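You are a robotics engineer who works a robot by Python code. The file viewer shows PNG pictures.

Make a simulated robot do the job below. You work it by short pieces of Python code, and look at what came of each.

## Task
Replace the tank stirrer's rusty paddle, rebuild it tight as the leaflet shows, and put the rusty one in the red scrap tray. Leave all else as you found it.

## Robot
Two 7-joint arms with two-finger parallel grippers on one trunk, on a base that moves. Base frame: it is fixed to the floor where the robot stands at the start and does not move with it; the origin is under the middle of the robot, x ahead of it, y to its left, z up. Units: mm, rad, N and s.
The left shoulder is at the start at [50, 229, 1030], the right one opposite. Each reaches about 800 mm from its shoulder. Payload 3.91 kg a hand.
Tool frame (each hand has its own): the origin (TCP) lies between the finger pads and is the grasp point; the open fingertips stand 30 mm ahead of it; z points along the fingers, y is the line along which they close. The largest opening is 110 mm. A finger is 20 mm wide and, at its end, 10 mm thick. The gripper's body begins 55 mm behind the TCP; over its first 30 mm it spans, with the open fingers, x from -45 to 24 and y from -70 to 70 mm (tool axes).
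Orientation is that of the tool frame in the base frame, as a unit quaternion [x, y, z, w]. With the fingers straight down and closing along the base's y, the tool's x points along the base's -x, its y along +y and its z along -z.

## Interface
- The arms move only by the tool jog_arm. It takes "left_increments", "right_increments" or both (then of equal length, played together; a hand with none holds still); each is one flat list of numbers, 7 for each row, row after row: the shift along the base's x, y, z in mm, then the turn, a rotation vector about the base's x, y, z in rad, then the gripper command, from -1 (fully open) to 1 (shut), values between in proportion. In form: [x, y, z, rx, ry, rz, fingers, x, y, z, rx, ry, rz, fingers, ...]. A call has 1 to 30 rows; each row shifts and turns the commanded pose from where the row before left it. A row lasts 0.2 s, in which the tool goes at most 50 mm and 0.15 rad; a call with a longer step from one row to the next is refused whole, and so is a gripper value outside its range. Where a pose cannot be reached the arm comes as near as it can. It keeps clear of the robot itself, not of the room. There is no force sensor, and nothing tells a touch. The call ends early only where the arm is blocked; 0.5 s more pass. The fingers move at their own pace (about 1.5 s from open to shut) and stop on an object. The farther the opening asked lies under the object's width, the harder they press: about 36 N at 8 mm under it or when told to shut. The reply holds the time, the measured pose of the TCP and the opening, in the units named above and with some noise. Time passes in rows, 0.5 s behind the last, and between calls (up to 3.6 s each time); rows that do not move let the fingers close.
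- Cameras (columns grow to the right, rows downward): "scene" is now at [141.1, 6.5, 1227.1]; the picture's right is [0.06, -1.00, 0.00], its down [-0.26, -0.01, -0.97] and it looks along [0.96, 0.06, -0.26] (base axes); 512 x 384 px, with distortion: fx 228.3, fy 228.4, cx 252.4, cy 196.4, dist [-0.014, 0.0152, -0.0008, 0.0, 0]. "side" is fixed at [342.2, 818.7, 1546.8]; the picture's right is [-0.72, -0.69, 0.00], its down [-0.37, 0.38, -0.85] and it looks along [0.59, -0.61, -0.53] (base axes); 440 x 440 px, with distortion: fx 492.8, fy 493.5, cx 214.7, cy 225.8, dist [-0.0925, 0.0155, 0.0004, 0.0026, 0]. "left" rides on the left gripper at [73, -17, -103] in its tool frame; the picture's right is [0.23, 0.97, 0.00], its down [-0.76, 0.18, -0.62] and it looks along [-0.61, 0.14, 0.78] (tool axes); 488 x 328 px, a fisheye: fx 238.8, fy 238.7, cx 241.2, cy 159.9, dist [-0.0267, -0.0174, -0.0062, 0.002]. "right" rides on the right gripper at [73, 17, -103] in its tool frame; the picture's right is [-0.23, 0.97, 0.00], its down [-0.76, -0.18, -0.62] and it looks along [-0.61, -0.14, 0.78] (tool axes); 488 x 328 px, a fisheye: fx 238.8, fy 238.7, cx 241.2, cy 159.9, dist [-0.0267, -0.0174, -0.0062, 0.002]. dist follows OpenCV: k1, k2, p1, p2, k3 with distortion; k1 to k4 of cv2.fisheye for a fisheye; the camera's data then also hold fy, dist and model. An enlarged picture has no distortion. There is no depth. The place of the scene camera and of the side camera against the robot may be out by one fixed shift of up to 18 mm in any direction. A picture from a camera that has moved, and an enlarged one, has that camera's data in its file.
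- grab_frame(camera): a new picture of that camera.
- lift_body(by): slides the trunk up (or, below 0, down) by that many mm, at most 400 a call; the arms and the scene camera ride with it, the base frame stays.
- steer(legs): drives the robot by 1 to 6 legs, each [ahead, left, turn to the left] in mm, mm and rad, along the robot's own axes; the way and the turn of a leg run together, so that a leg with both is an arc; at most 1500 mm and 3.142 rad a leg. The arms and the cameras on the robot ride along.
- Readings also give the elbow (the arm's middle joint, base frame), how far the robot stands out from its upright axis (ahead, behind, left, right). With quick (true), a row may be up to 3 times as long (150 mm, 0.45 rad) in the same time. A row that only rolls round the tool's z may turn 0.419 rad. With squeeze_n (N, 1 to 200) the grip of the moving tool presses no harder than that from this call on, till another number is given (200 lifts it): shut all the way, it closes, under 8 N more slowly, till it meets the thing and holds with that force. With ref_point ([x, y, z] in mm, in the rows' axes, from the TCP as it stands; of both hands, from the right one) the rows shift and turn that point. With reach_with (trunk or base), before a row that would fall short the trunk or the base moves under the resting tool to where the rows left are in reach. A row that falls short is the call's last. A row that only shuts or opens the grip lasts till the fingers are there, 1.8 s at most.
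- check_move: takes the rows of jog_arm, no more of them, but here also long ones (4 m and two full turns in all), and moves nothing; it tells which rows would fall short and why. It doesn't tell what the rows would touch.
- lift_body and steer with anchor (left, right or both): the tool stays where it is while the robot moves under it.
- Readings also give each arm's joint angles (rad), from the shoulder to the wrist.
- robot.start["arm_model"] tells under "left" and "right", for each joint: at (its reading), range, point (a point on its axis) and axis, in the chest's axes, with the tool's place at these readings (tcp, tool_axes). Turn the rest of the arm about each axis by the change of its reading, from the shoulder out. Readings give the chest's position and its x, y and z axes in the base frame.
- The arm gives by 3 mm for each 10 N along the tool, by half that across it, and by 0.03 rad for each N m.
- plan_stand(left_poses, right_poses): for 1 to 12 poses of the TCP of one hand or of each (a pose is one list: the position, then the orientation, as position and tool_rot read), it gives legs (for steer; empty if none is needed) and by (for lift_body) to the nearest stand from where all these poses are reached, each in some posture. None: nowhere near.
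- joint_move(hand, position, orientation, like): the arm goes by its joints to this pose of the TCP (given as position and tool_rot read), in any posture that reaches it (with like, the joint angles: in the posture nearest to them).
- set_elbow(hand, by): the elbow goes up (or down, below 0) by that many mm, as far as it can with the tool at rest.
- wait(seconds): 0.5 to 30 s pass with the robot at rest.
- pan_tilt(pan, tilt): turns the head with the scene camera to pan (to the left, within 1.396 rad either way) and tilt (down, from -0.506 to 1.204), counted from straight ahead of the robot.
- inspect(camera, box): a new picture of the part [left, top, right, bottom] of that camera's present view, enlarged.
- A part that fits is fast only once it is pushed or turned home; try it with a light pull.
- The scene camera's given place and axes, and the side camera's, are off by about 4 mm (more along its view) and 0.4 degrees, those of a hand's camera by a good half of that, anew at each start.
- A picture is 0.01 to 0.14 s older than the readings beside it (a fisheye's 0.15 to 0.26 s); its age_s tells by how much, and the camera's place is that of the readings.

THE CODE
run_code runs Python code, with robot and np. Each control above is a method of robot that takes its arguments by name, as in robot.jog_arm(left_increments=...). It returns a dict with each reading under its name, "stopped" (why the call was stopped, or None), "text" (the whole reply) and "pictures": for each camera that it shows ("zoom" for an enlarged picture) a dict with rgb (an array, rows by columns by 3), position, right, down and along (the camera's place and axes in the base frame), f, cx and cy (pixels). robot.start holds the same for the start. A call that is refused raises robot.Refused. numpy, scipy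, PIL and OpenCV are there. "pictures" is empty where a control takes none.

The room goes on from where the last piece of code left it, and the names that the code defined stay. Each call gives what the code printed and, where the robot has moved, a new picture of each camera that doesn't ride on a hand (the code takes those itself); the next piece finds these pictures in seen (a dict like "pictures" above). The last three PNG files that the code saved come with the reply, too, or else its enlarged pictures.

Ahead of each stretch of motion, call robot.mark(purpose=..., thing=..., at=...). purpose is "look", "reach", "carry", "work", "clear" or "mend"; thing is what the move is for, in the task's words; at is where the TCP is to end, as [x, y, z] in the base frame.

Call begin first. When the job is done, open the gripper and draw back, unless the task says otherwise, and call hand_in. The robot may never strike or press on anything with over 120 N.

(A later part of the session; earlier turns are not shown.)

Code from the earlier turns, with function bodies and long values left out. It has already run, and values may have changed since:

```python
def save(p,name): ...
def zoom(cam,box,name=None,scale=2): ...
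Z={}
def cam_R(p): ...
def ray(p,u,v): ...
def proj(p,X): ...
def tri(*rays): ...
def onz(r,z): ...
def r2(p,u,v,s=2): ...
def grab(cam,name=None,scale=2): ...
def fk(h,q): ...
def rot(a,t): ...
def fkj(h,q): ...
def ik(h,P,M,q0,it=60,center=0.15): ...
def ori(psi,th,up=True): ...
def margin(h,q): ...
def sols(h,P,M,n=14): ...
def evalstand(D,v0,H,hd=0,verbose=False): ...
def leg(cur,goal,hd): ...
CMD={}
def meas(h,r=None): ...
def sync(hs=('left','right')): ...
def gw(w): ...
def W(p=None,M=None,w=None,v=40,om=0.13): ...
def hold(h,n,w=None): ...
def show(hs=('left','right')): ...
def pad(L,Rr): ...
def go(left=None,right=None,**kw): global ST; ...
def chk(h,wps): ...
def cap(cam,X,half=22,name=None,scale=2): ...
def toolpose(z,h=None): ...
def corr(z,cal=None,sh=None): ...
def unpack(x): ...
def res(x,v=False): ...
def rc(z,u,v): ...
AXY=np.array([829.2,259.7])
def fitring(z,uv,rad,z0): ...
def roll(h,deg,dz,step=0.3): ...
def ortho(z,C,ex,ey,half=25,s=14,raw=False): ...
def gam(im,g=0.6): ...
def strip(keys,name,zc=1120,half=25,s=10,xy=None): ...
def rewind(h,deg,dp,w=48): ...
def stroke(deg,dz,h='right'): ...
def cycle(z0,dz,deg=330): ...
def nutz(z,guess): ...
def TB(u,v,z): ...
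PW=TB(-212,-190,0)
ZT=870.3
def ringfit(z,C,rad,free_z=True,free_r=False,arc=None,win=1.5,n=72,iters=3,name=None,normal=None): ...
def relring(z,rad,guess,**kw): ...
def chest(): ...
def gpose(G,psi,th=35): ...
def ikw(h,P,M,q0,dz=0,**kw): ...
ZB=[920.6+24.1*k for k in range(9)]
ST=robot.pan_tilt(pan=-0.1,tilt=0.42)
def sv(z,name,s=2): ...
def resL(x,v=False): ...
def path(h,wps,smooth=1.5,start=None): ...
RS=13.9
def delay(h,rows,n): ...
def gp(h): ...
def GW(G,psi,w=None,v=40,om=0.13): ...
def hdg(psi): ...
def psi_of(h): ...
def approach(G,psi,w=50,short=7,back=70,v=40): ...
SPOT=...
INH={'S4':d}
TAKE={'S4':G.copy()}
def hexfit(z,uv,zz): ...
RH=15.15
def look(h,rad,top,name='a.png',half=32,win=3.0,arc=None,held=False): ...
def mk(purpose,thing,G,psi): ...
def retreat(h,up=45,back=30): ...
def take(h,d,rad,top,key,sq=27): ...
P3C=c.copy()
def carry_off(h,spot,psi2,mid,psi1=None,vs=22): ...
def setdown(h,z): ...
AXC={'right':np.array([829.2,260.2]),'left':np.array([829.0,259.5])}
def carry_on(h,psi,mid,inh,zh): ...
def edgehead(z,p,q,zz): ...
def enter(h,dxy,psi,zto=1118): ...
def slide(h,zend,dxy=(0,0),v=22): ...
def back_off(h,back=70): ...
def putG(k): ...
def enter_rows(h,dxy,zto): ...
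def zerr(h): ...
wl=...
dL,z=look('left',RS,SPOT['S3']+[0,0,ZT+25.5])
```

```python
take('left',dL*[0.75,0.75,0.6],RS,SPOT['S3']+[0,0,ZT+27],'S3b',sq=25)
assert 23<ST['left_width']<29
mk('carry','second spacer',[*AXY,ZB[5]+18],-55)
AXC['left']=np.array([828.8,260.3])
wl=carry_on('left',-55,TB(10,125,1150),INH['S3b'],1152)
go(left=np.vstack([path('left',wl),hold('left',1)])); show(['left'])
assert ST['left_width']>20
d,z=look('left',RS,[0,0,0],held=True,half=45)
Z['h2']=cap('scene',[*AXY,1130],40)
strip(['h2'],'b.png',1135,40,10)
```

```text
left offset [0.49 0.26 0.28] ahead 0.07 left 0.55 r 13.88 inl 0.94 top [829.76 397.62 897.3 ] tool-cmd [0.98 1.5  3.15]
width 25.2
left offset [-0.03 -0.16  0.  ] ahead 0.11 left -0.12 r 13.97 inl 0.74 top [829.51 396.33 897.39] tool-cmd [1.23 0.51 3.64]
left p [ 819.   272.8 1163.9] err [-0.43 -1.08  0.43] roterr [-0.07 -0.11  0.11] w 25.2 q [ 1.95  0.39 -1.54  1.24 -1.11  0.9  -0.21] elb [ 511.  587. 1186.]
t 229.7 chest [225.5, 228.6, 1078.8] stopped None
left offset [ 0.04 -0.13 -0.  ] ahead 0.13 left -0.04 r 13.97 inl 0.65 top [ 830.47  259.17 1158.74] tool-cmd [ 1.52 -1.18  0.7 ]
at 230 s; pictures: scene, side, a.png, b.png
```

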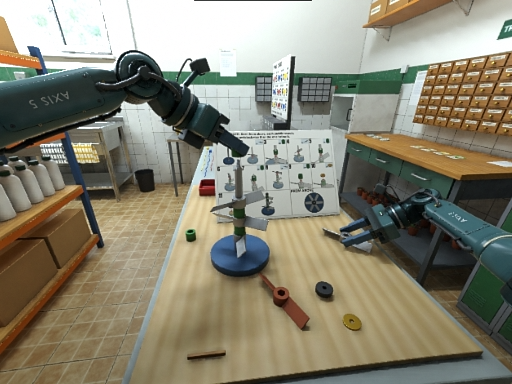

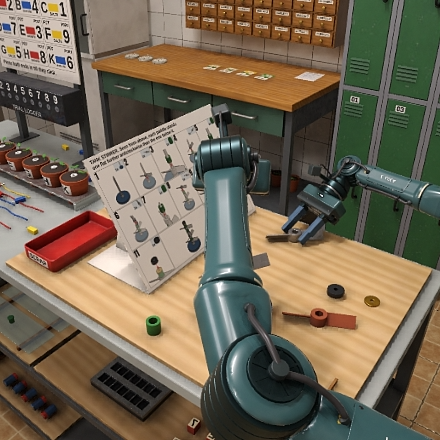

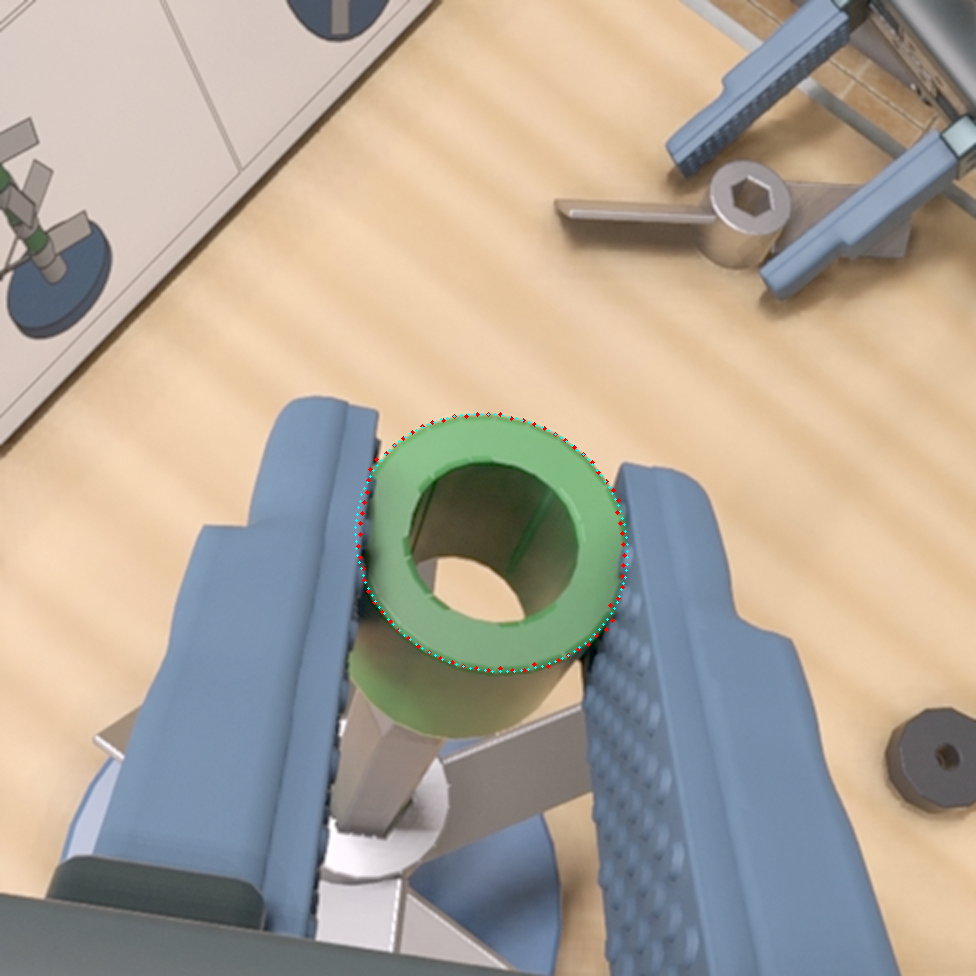

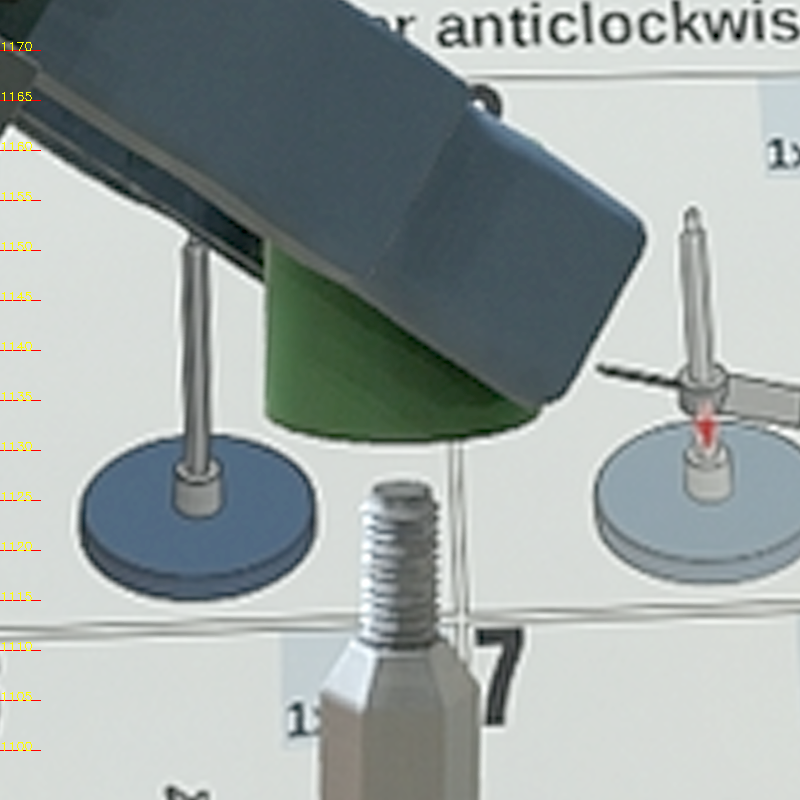

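```python
go(left=enter_rows('left',[-0.2,0.4],1115)); show(['left'])
d,z=look('left',RS,[0,0,0],held=True,name=None)
assert zerr('left')<4 and np.abs(d-INH['S3b']).max()<1.2
print(TAKE['S3'])
slide('left',TAKE['S3'][2]-0.3)
d,z=look('left',RS,[0,0,0],held=True,name=None)
dR,z=look('right',RH,[897,-35,ZT+24],name=None)
assert np.abs(dR[:2]).max()<2.6
mk('carry','top paddle',[*AXY,ZB[6]+18],37)
go(left=hold('left',1,48),right=hold('right',1,0),squeeze_n=30); print(ST['left_width'],ST['right_width'])
assert 26<ST['right_width']<31
d,z=look('right',RH,[0,0,0],held=True,name=None); INH['P4b']=d
AXC['right']=np.array([829.0,260.8])
wr=carry_on('right',37,TB(-5,-150,1150),INH['P4b'],1155)
wl=back_off('left',60)+[GW(TB(25,150,1075),-55,v=32),GW(TB(55,180,985),-55,v=34)]+approach(putG('S4')+[0.3,-0.5,2.5],-55,w=48,short=3,back=50,v=28)
chk('right',wr); chk('left',wl)
Rr=path('right',wr); L=path('left',wl); print(len(Rr),len(L))
go(right=np.vstack([Rr,hold('right',1)]),left=L); show()
assert ST['right_width']>24
dL,z=look('left',RS,SPOT['S4']+[0,0,ZT+26.5],name='c.png')
d,z=look('right',RH,[0,0,0],held=True,half=45)
Z['h1']=cap('side',[*AXY,1130],40); Z['h2']=cap('scene',[*AXY,1130],40)
strip(['h1','h2'],'b.png',1135,40,10)
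```

```text
left p [ 819.6  272.7 1128.5] err [ 0.37 -1.58  2.03] roterr [-0.07 -0.11  0.11] w 25.2 q [ 1.89  0.42 -1.57  1.31 -1.15  0.83 -0.2 ] elb [ 514.  597. 1170.]
t 231.3 chest [225.5, 228.6, 1078.7] stopped None
left offset [-0.05 -0.14  0.  ] ahead 0.09 left -0.12 r 14.00 inl 0.68 top [ 830.2   261.25 1123.39] tool-cmd [1.52 0.48 2.36]
[ 828.91  260.57 1058.14]
left p [ 819.3  272.6 1070.1] err [ 0.07 -1.68  0.79] roterr [-0.03 -0.14  0.24] w 25.2 q [ 1.82  0.45 -1.64  1.4  -1.2   0.7  -0.18] elb [ 515.  611. 1152.]
t 232.9 chest [227.1, 227.9, 1079.1] stopped None
left offset [ 0.02 -0.1   0.  ] ahead 0.09 left -0.04 r 13.97 inl 0.50 top [ 828.34  260.96 1066.17] tool-cmd [-0.41  0.17  2.29]
right offset [-0.39 -0.3  -1.18] ahead -0.38 left 0.32 r 15.35 inl 0.89 top [897.5  -33.86 894.3 ] tool-cmd [ 1.38 -0.38 -1.71]
47.8 29.0
right offset [-0.05 -1.   -0.  ] ahead -0.99 left -0.17 r 15.13 inl 0.85 top [897.81 -34.54 895.54] tool-cmd [ 1.35 -0.35 -1.64]
every row is in reach
every row is in reach
18 17
left p [891.3 418.8 903.9] err [-0.44 -0.71  1.91] roterr [-0.03 -0.14  0.24] w 47.8 q [ 1.41  0.51 -1.47  0.95 -0.96  0.8  -0.96] elb [ 514.  626. 1032.]
right p [ 817.2  251.1 1163. ] err [ 0.6  -0.57 -3.47] roterr [0.19 0.15 0.2 ] w 29.0 q [ 2.    0.53 -1.54  1.55 -1.72  0.99  0.63] elb [ 569. -101. 1194.]
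t 238.1 chest [226.3, 229.1, 1077.9] stopped None
left offset [ 1.28 -2.4  -2.68] ahead 2.70 left -0.34 r 13.99 inl 0.97 top [903.8  404.97 896.8 ] tool-cmd [1.28 1.23 2.93]
right offset [-0.68 -0.65 -0.  ] ahead -0.94 left -0.10 r 15.21 inl 0.67 top [ 830.17  259.83 1158.92] tool-cmd [ 1.24 -1.18 -2.12]
at 238 s; pictures: scene, side, c.png, a.png, b.png
```

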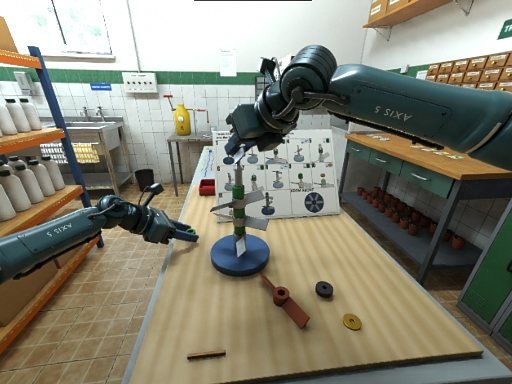

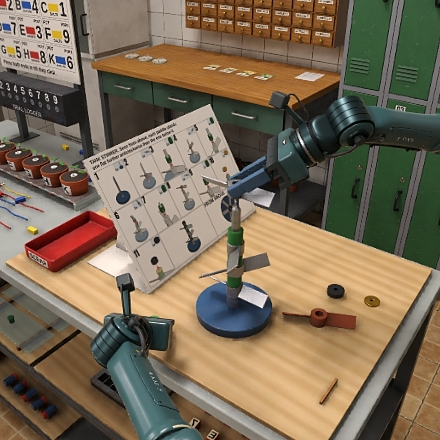

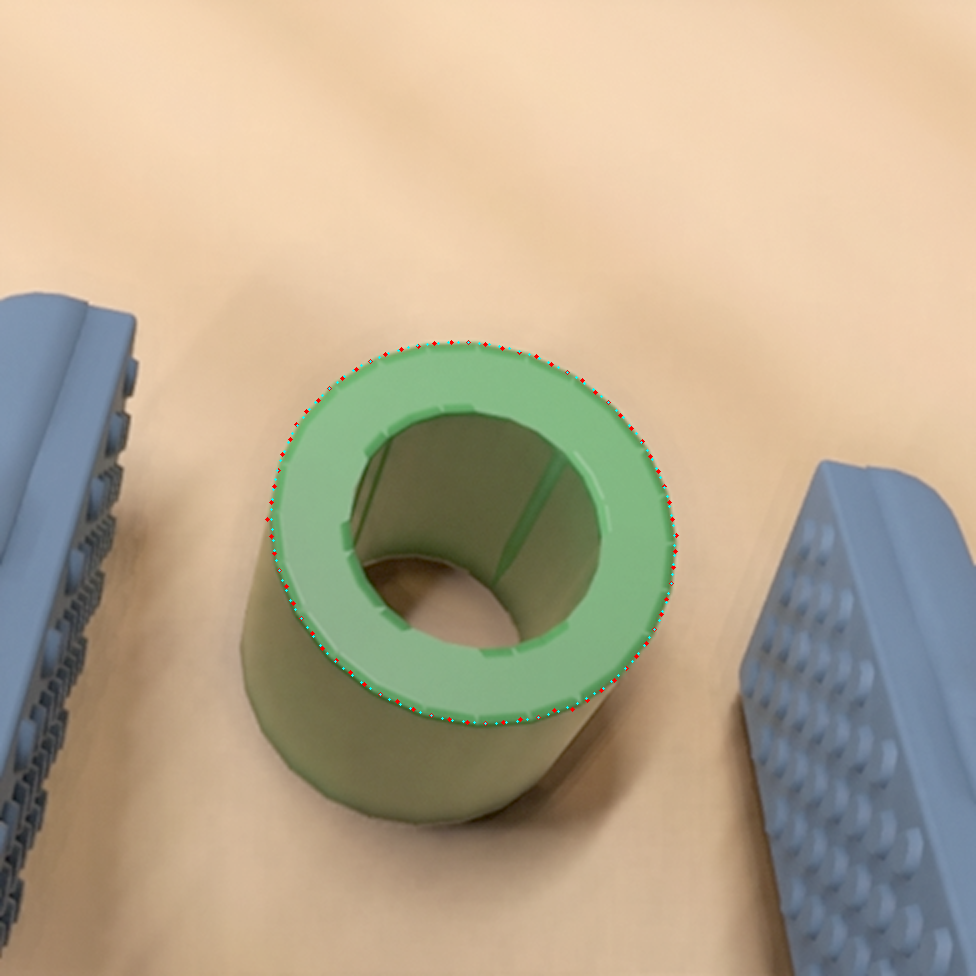

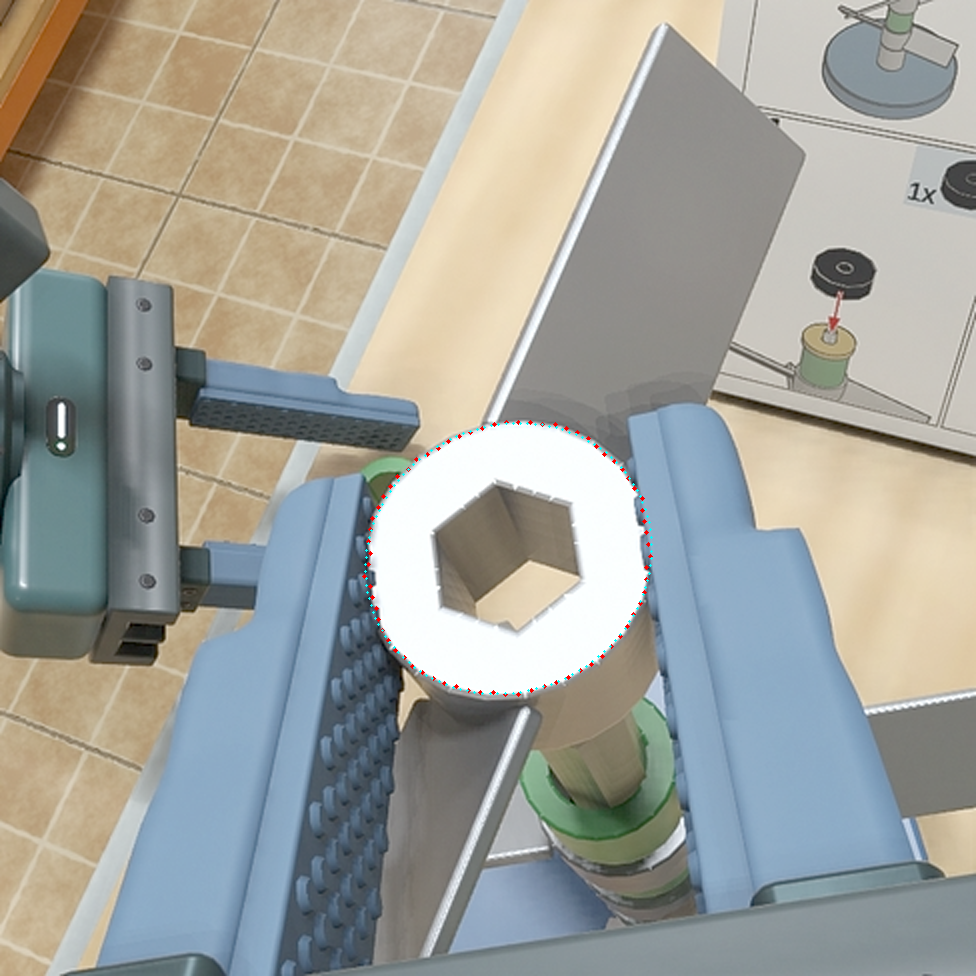

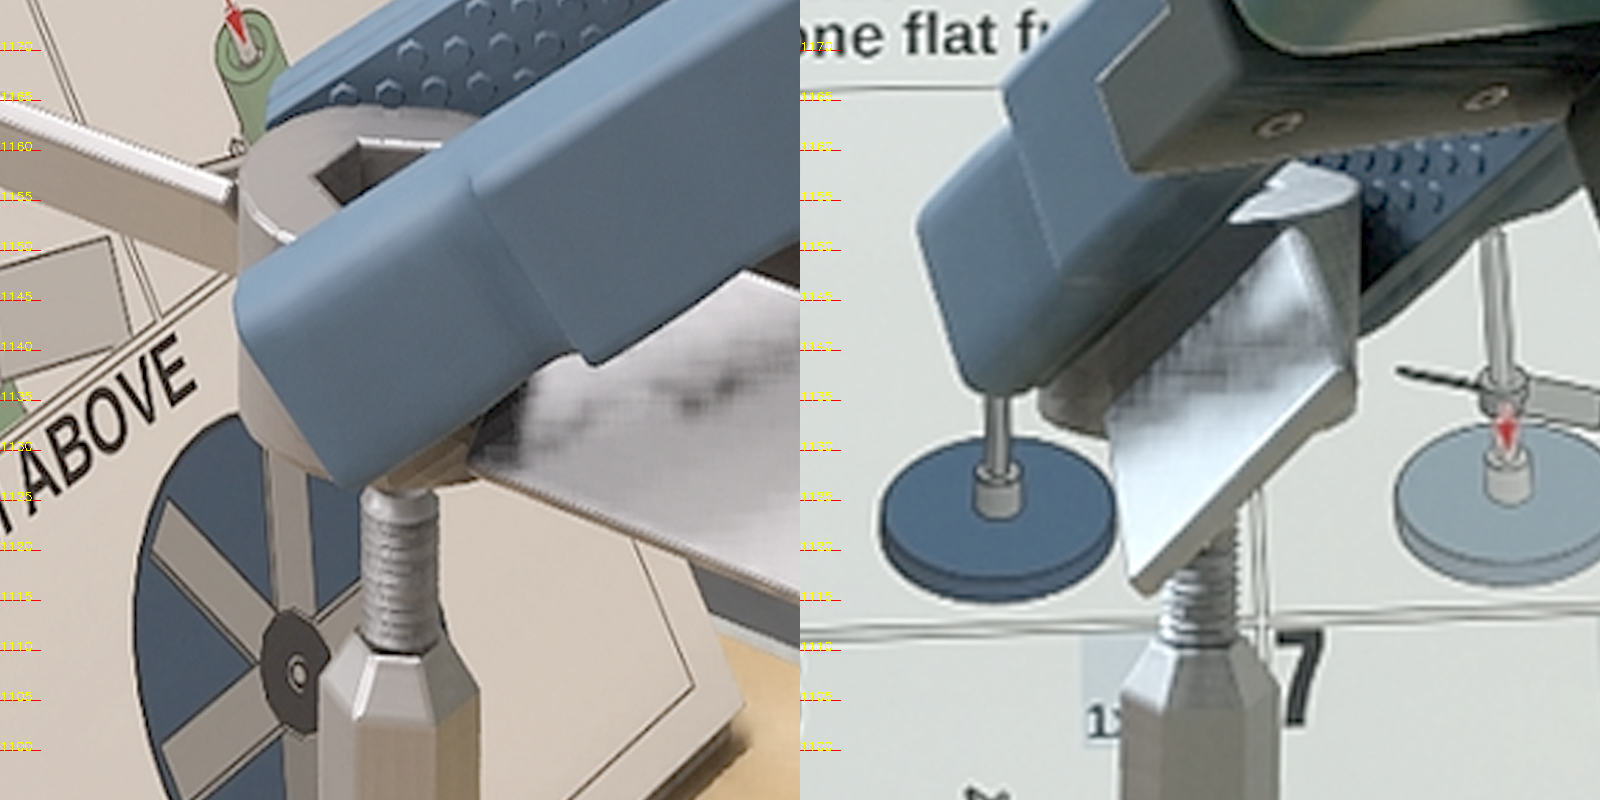

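```python
print('heading',edgehead(z,(490,424),(661,28),1157))
go(right=enter_rows('right',[-0.3,-0.1],1118),left=path('left',[W(CMD['left'][0]+dL*0.85,v=4)])); show()
d,z=look('right',RH,[0,0,0],held=True,name=None)
assert zerr('right')<1 and np.abs(d-INH['P4b']).max()<1.2
slide('right',1086.0,v=14)
d,z=look('right',RH,[0,0,0],held=True)
dL,z=look('left',RS,SPOT['S4']+[0,0,ZT+26.5],name=None)
Z['h1']=cap('side',[*AXY,1080],40)
strip(['c2','h1'],'b.png',1080,40,8)
```

```text
heading 7.878254541718189
left p [891.5 416.2 901.3] err [-1.33 -1.27  1.58] roterr [-0.03 -0.14  0.24] w 47.8 q [ 1.4   0.5  -1.47  0.94 -0.96  0.79 -0.96] elb [ 513.  620. 1035.]
right p [ 815.6  251.8 1126.5] err [-0.7   0.23 -2.97] roterr [ 0.06  0.06 -0.29] w 29.0 q [ 1.96  0.55 -1.59  1.63 -1.8   0.94  0.72] elb [ 567. -111. 1180.]
t 239.7 chest [226.5, 228.9, 1077.8] stopped None
right offset [-0.66 -0.71 -0.  ] ahead -0.95 left -0.17 r 15.23 inl 0.62 top [ 828.79  259.74 1122.06] tool-cmd [ 0.03 -0.96 -1.96]
right p [ 817.4  250.8 1094.5] err [ 1.1  -0.77 -2.97] roterr [ 0.03  0.15 -0.27] w 29.0 q [ 1.9   0.57 -1.61  1.67 -1.89  0.9   0.77] elb [ 572. -116. 1166.]
t 241.1 chest [226.4, 229.0, 1077.7] stopped None
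right offset [-0.76 -0.8   0.  ] ahead -1.09 left -0.18 r 15.14 inl 0.64 top [ 829.1   260.28 1089.08] tool-cmd [ 0.45 -0.35 -2.95]
left offset [0.82 0.45 0.63] ahead 0.11 left 0.93 r 13.94 inl 0.94 top [902.33 405.62 896.8 ] tool-cmd [-0.81  1.08  1.91]
at 241 s; pictures: scene, side, a.png, b.png
```

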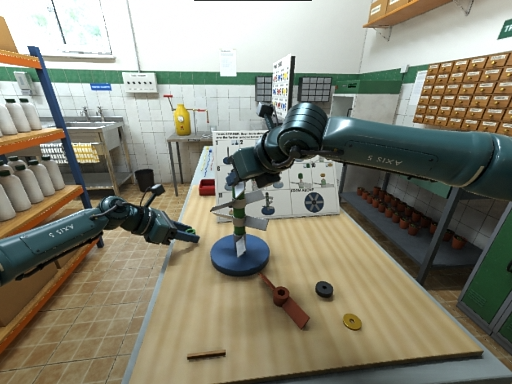

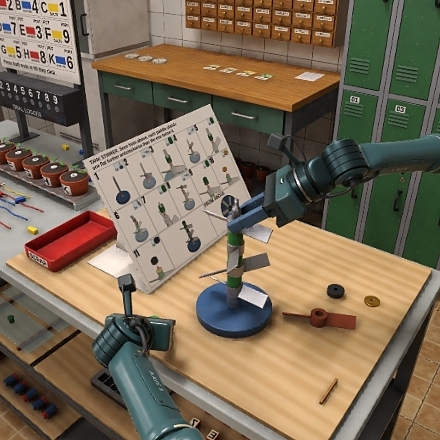

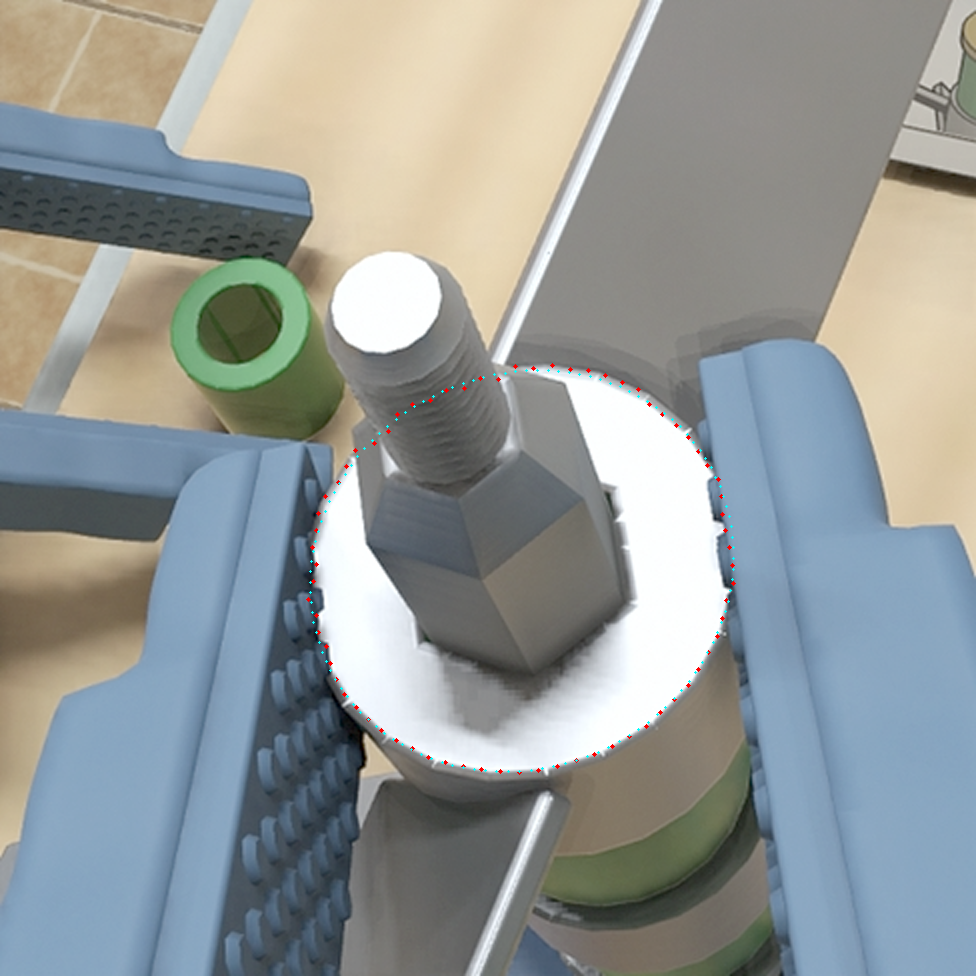

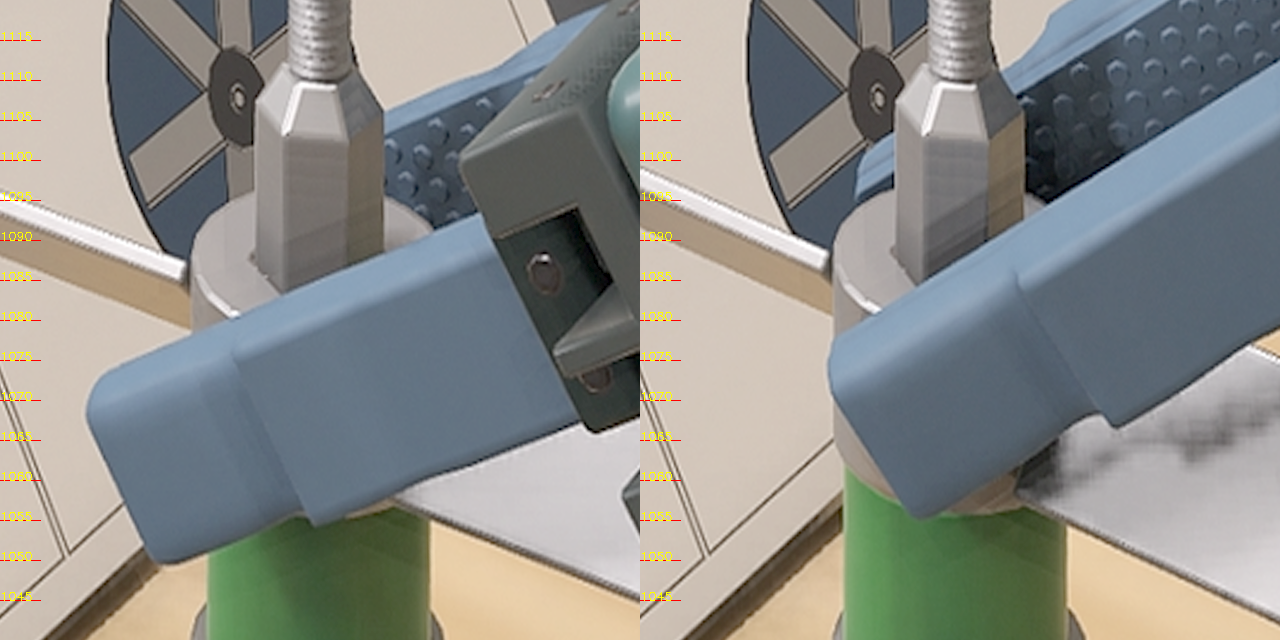

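```python
mk('carry','top spacer',[*AXY,ZB[7]+18],-55)
go(left=hold('left',1,0),right=hold('right',1,50),squeeze_n=25); print(ST['left_width'],ST['right_width'])
assert 23<ST['left_width']<29
d,z=look('left',RS,[0,0,0],held=True,name=None); INH['S4b']=d
AXC['left']=np.array([828.7,260.5])
wl=carry_on('left',-55,TB(60,125,1150),INH['S4b'],1152)
WP=np.array([640.5,45.3,0])
wr=back_off('right',65)+[W([705,130,1090],ori(75,55),46,v=30,om=0.13),W(WP+[10,10,985],ori(150,85),v=34,om=0.13),W(WP+[0,0,940],ori(160,90),v=26),W(WP+[0,0,914],v=14)]
chk('right',wr); chk('left',wl)
Rr=path('right',wr); L=path('left',wl); print(len(Rr),len(L))
go(left=np.vstack([delay('left',L,2),hold('left',1)]),right=np.vstack([Rr,hold('right',1)])); show()
assert ST['left_width']>20
d,z=look('left',RS,[0,0,0],held=True,half=45,name=None)
Z['h2']=cap('scene',[*AXY,1130],40)
strip(['h2'],'b.png',1135,40,10)
Z['v6']=cap('right',WP+[0,0,874],32,'a.png'); print(toolpose(Z['v6'])[0])
Z['v7']=cap('side',PW+[0,0,875],30,'c.png')
```

```text
24.9 49.5
left offset [ 0.17 -0.35  0.  ] ahead 0.39 left -0.07 r 13.99 inl 0.64 top [901.6  404.79 896.29] tool-cmd [-0.89  1.06  2.02]
every row is in reach
every row is in reach
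25 17
left p [ 819.3  273.7 1164.7] err [ 0.16 -0.57  1.23] roterr [-0.12 -0.09  0.2 ] w 24.9 q [ 1.98  0.39 -1.59  1.23 -1.06  0.88 -0.23] elb [ 506.  592. 1190.]
right p [642.   46.5 911.5] err [ 1.5  1.2 -2.5] roterr [-0.32  0.17 -0.28] w 49.5 q [ 1.67  1.   -1.6   2.08 -1.5   1.6  -1.61] elb [ 508. -219. 1097.]
t 247.7 chest [226.9, 228.1, 1077.2] stopped None
left offset [ 0.22 -0.36  0.  ] ahead 0.43 left -0.03 r 13.98 inl 0.68 top [ 828.75  261.87 1159.68] tool-cmd [-0.09  1.34  1.66]
[640.51  45.6  912.97]
at 248 s; pictures: scene, side, b.png, a.png, c.png
```

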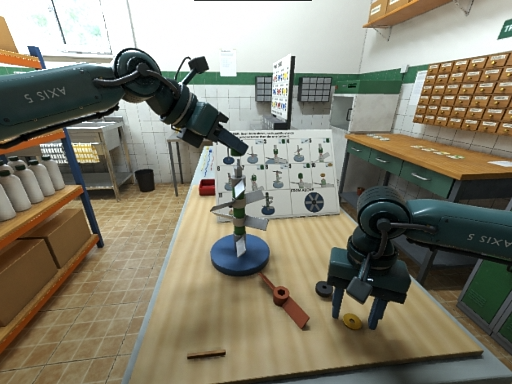

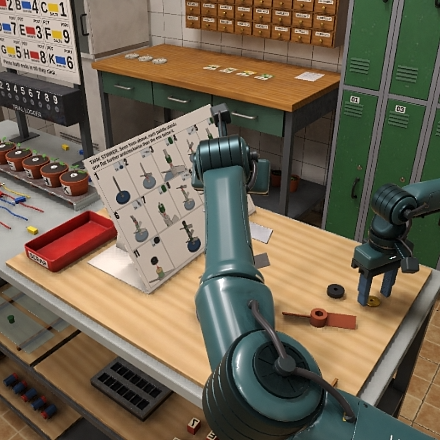

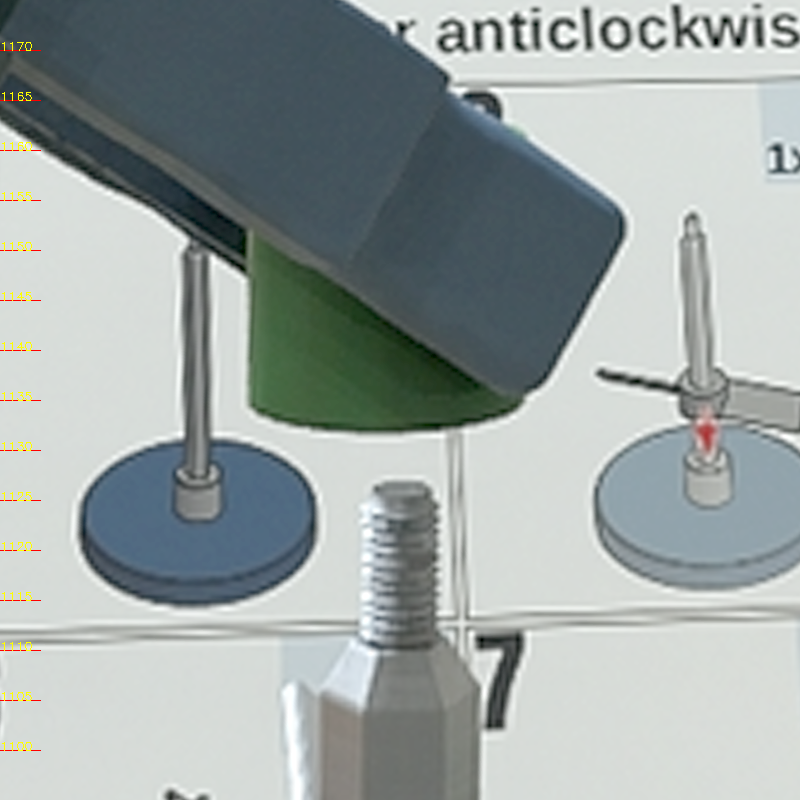

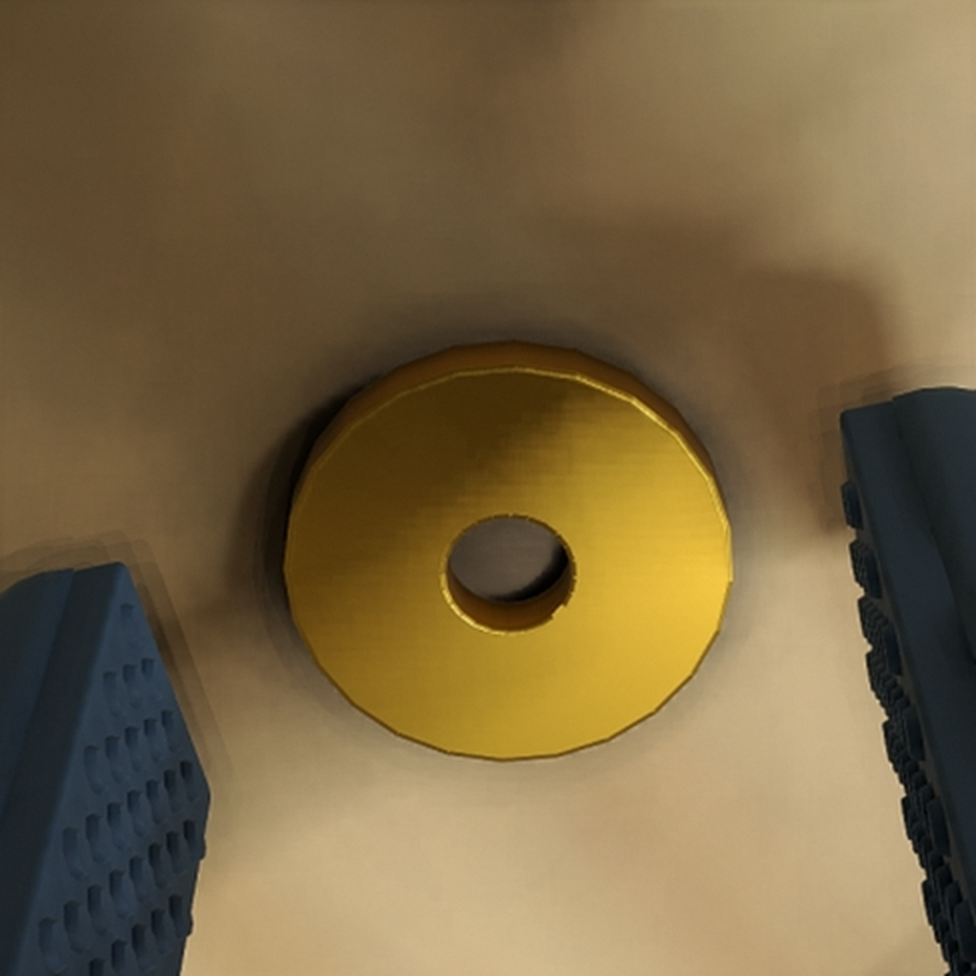

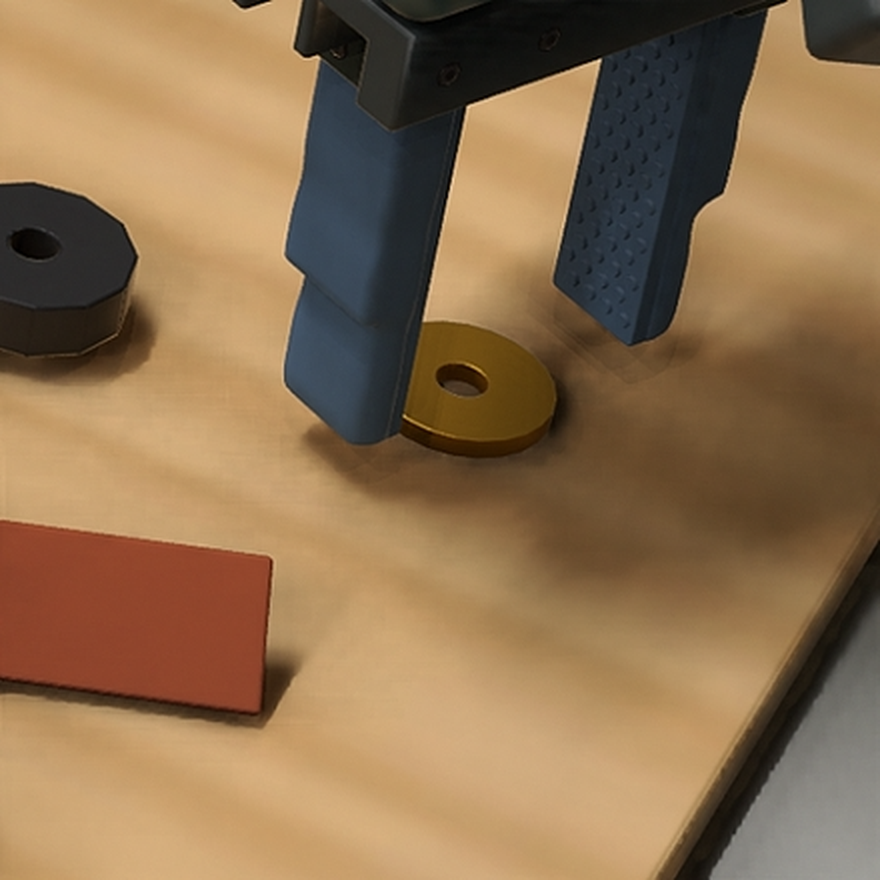

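```python
rel,_,q=relring(Z['v6'],15.35,[0,0,-34],win=3); print(rel,q)
tp,_=toolpose(Z['v6']); rel2,rr,q=relring(Z['v6'],15.35,[rel[0],rel[1],-33.7],free_z=False,free_r=True); print(rel2,rr,q)
G=gp('left')+[0.9,-1.4,0]
L=np.vstack([path('left',[GW(G+[0,0,-2],-55,v=4),GW([*G[:2],1113],-55,v=9),GW([*G[:2],1105.7],-55,v=5)]),hold('left',1)])
Rr=path('right',[W(CMD['right'][0]+[rel2[0],rel2[1],-8.2],w=42,v=4)])
go(left=L,right=Rr); show()
d,z=look('left',RS,[0,0,0],held=True,name='c.png')
Z['v8']=cap('right',WP+[0,0,874],32,'a.png'); print(relring(Z['v8'],15.35,[0,0,-25.5]),relring(Z['v8'],15.35,[0,0,-25.8],free_z=False,free_r=True))
Z['v9']=cap('side',PW+[0,0,875],30,'b.png')
```

```text
[  0.14  -0.4  -36.32] 0.7777777777777778
[ -1.09   0.41 -33.7 ] 15.062919897787605 0.7638888888888888
left p [ 820.5  271.1 1117.8] err [ 0.46 -1.77  0.63] roterr [-0.12 -0.09  0.2 ] w 24.9 q [ 1.91  0.42 -1.63  1.32 -1.11  0.78 -0.21] elb [ 512.  598. 1175.]
right p [638.6  46.7 904.7] err [-0.81  0.99 -1.1 ] roterr [-0.32  0.17 -0.28] w 42.6 q [ 1.66  1.01 -1.61  2.09 -1.51  1.58 -1.6 ] elb [ 509. -226. 1094.]
t 249.6 chest [226.9, 228.1, 1077.2] stopped None
left offset [ 0.17 -0.37 -0.  ] ahead 0.40 left -0.08 r 14.00 inl 0.72 top [ 830.71  259.35 1112.14] tool-cmd [1.02 0.21 0.43]
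(array([  2.13,  -0.09, -25.95]), 15.35, 0.7777777777777778) (array([  2.05,  -0.04, -25.8 ]), np.float64(15.331235490744042), 0.7916666666666666)
at 250 s; pictures: scene, side, c.png, a.png, b.png
```

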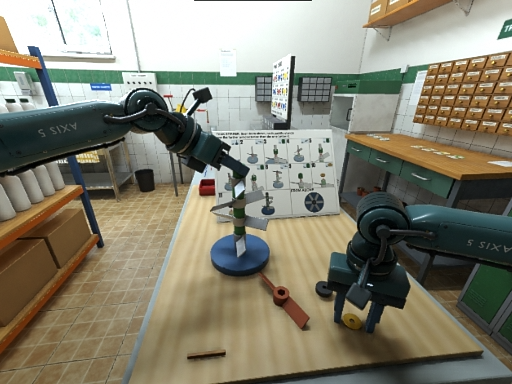

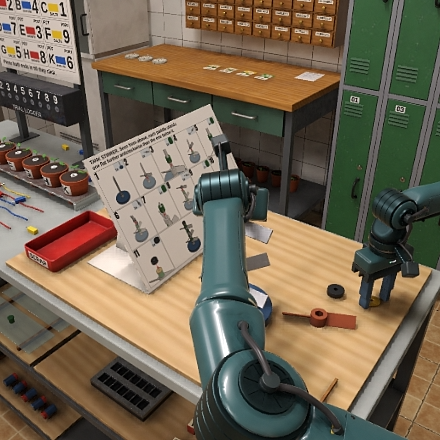

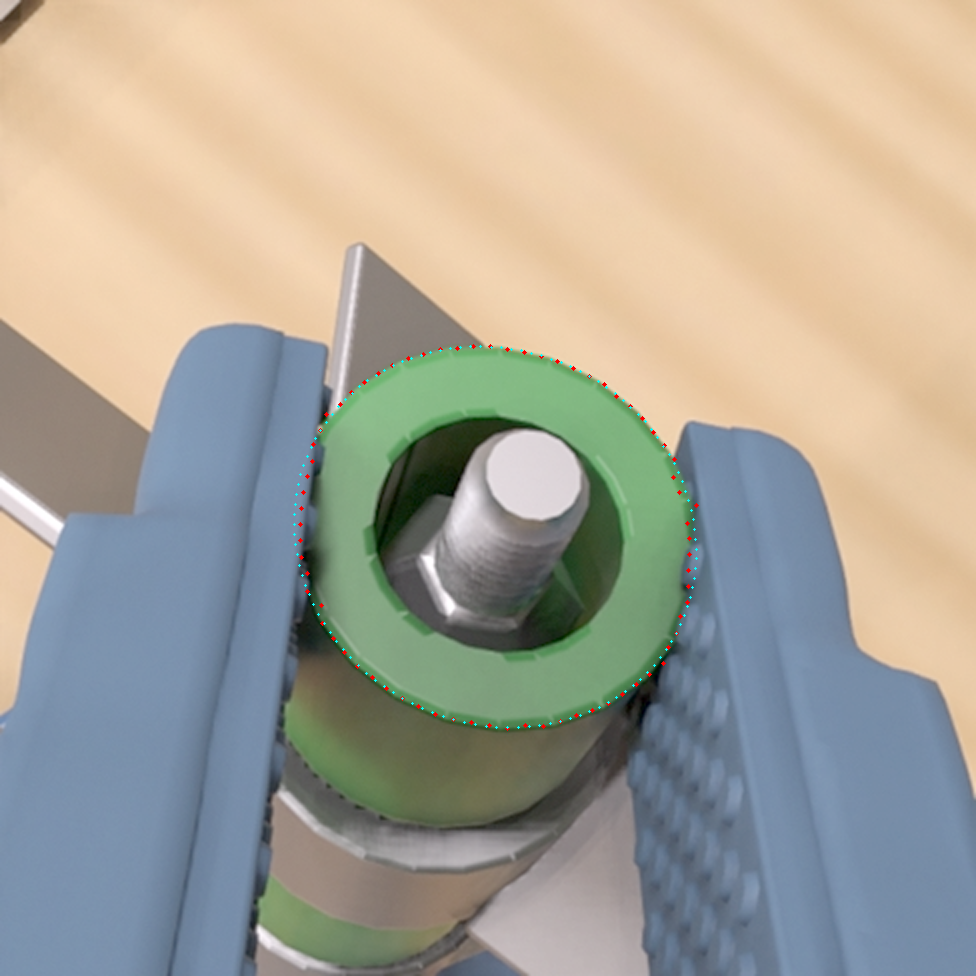

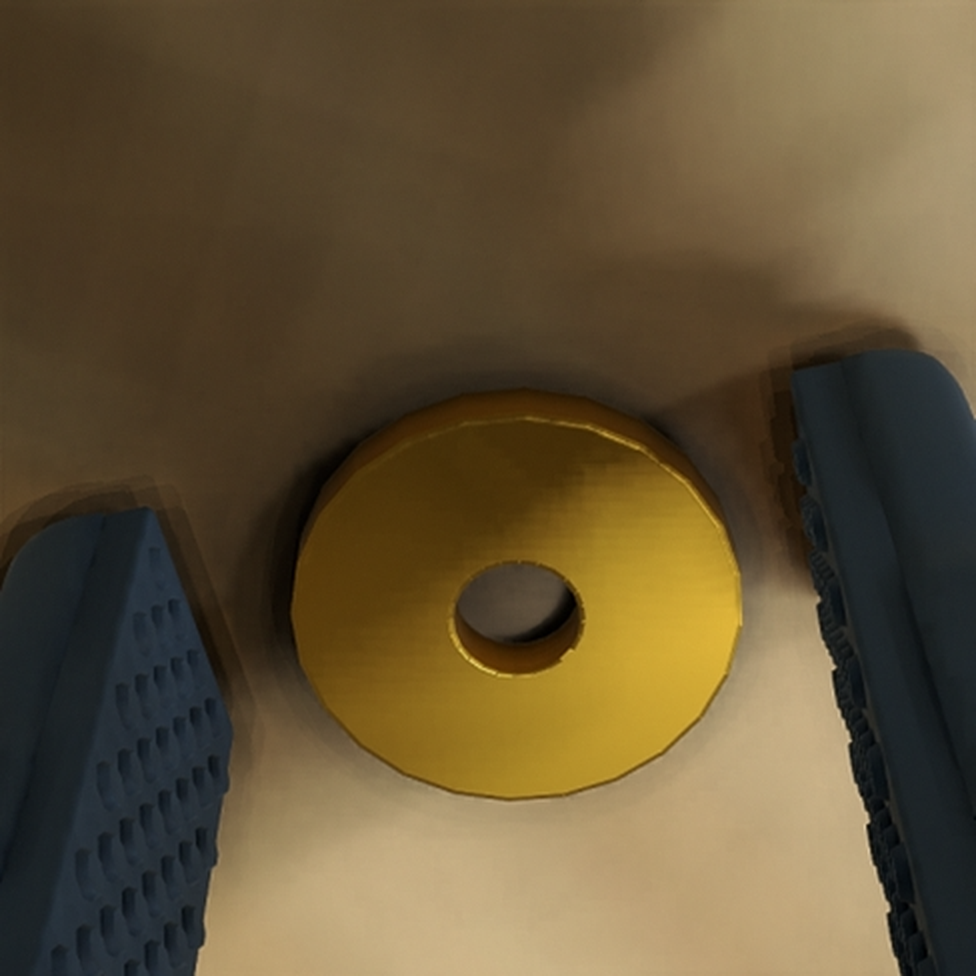

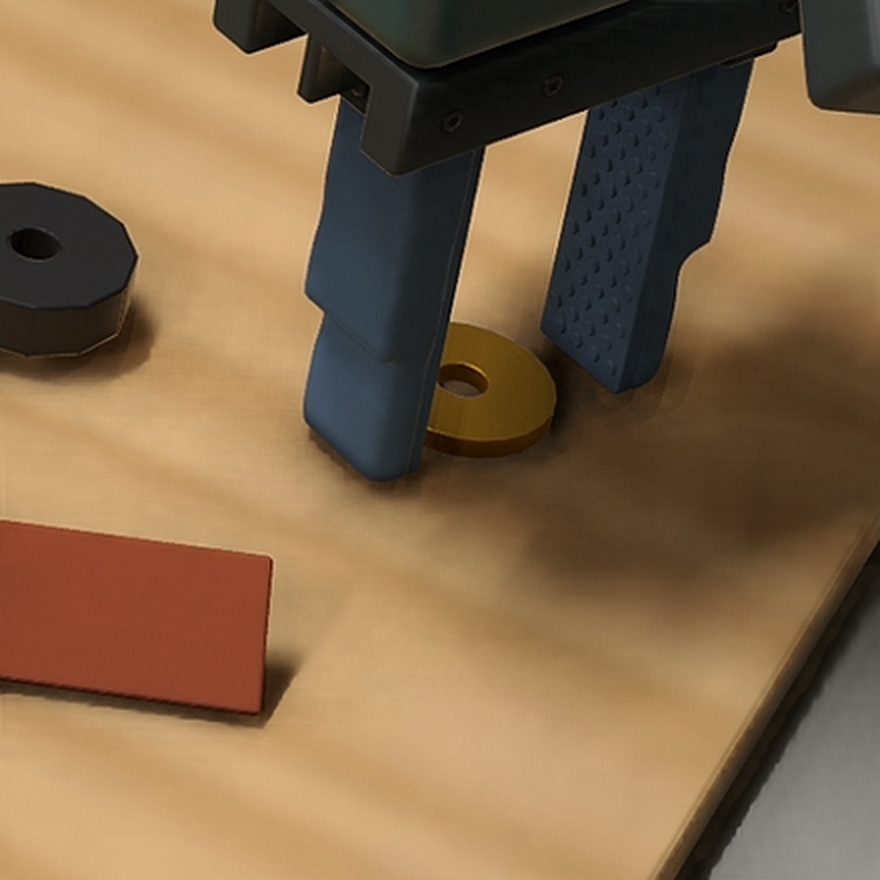

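```python
mk('clear','top spacer',[640,500,1010],-45)
go(left=hold('left',1,50))
wl=back_off('left',65)+[GW(TB(-70,160,1130),-52,v=32),GW([660,490,1030],-45,v=32)]
chk('left',wl)
Rr=path('right',[W(CMD['right'][0]+[1.8,0,-1.4],v=2)])
go(left=path('left',wl),right=Rr); show()
Z['v8']=cap('right',WP+[0,0,874],32); rel,_,q=relring(Z['v8'],15.35,[0,0,-25]); print(rel,q)
robot.mark(purpose='carry',thing='stirrer washer',at=[829,260,1144])
go(right=hold('right',1,0),squeeze_n=18); print(ST['right_width'])
go(right=path('right',[W(CMD['right'][0]+[0,0,25],v=10)])); print(ST['right_width'])
Z['v10']=cap('right',WP+[0,0,899],32,'a.png'); print(relring(Z['v10'],15.35,[0,0,-25]))
Z['v11']=cap('side',PW+[0,0,895],30,'b.png')
Z['h2']=cap('scene',[*AXY,1100],40)
strip(['a4','h2'],'c.png',1105,30,10)
```

```text
every row is in reach
left p [ 647.   500.4 1043. ] err [-1.42 -1.18  1.53] roterr [-0.02 -0.17  0.09] w 50.1 q [ 1.87  1.4  -1.65  2.13 -1.23  0.79 -0.21] elb [ 290.  770. 1098.]
right p [640.6  45.  902.8] err [-0.61 -0.71 -1.6 ] roterr [-0.32  0.17 -0.39] w 42.6 q [ 1.65  1.   -1.61  2.08 -1.52  1.58 -1.6 ] elb [ 509. -223. 1093.]
t 253.6 chest [225.6, 227.4, 1078.8] stopped None
[  0.76  -0.08 -24.56] 0.8333333333333334
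31.2
31.2
(array([  0.74,  -0.09, -24.63]), 15.35, 0.7777777777777778)
at 256 s; pictures: scene, side, a.png, b.png, c.png
```

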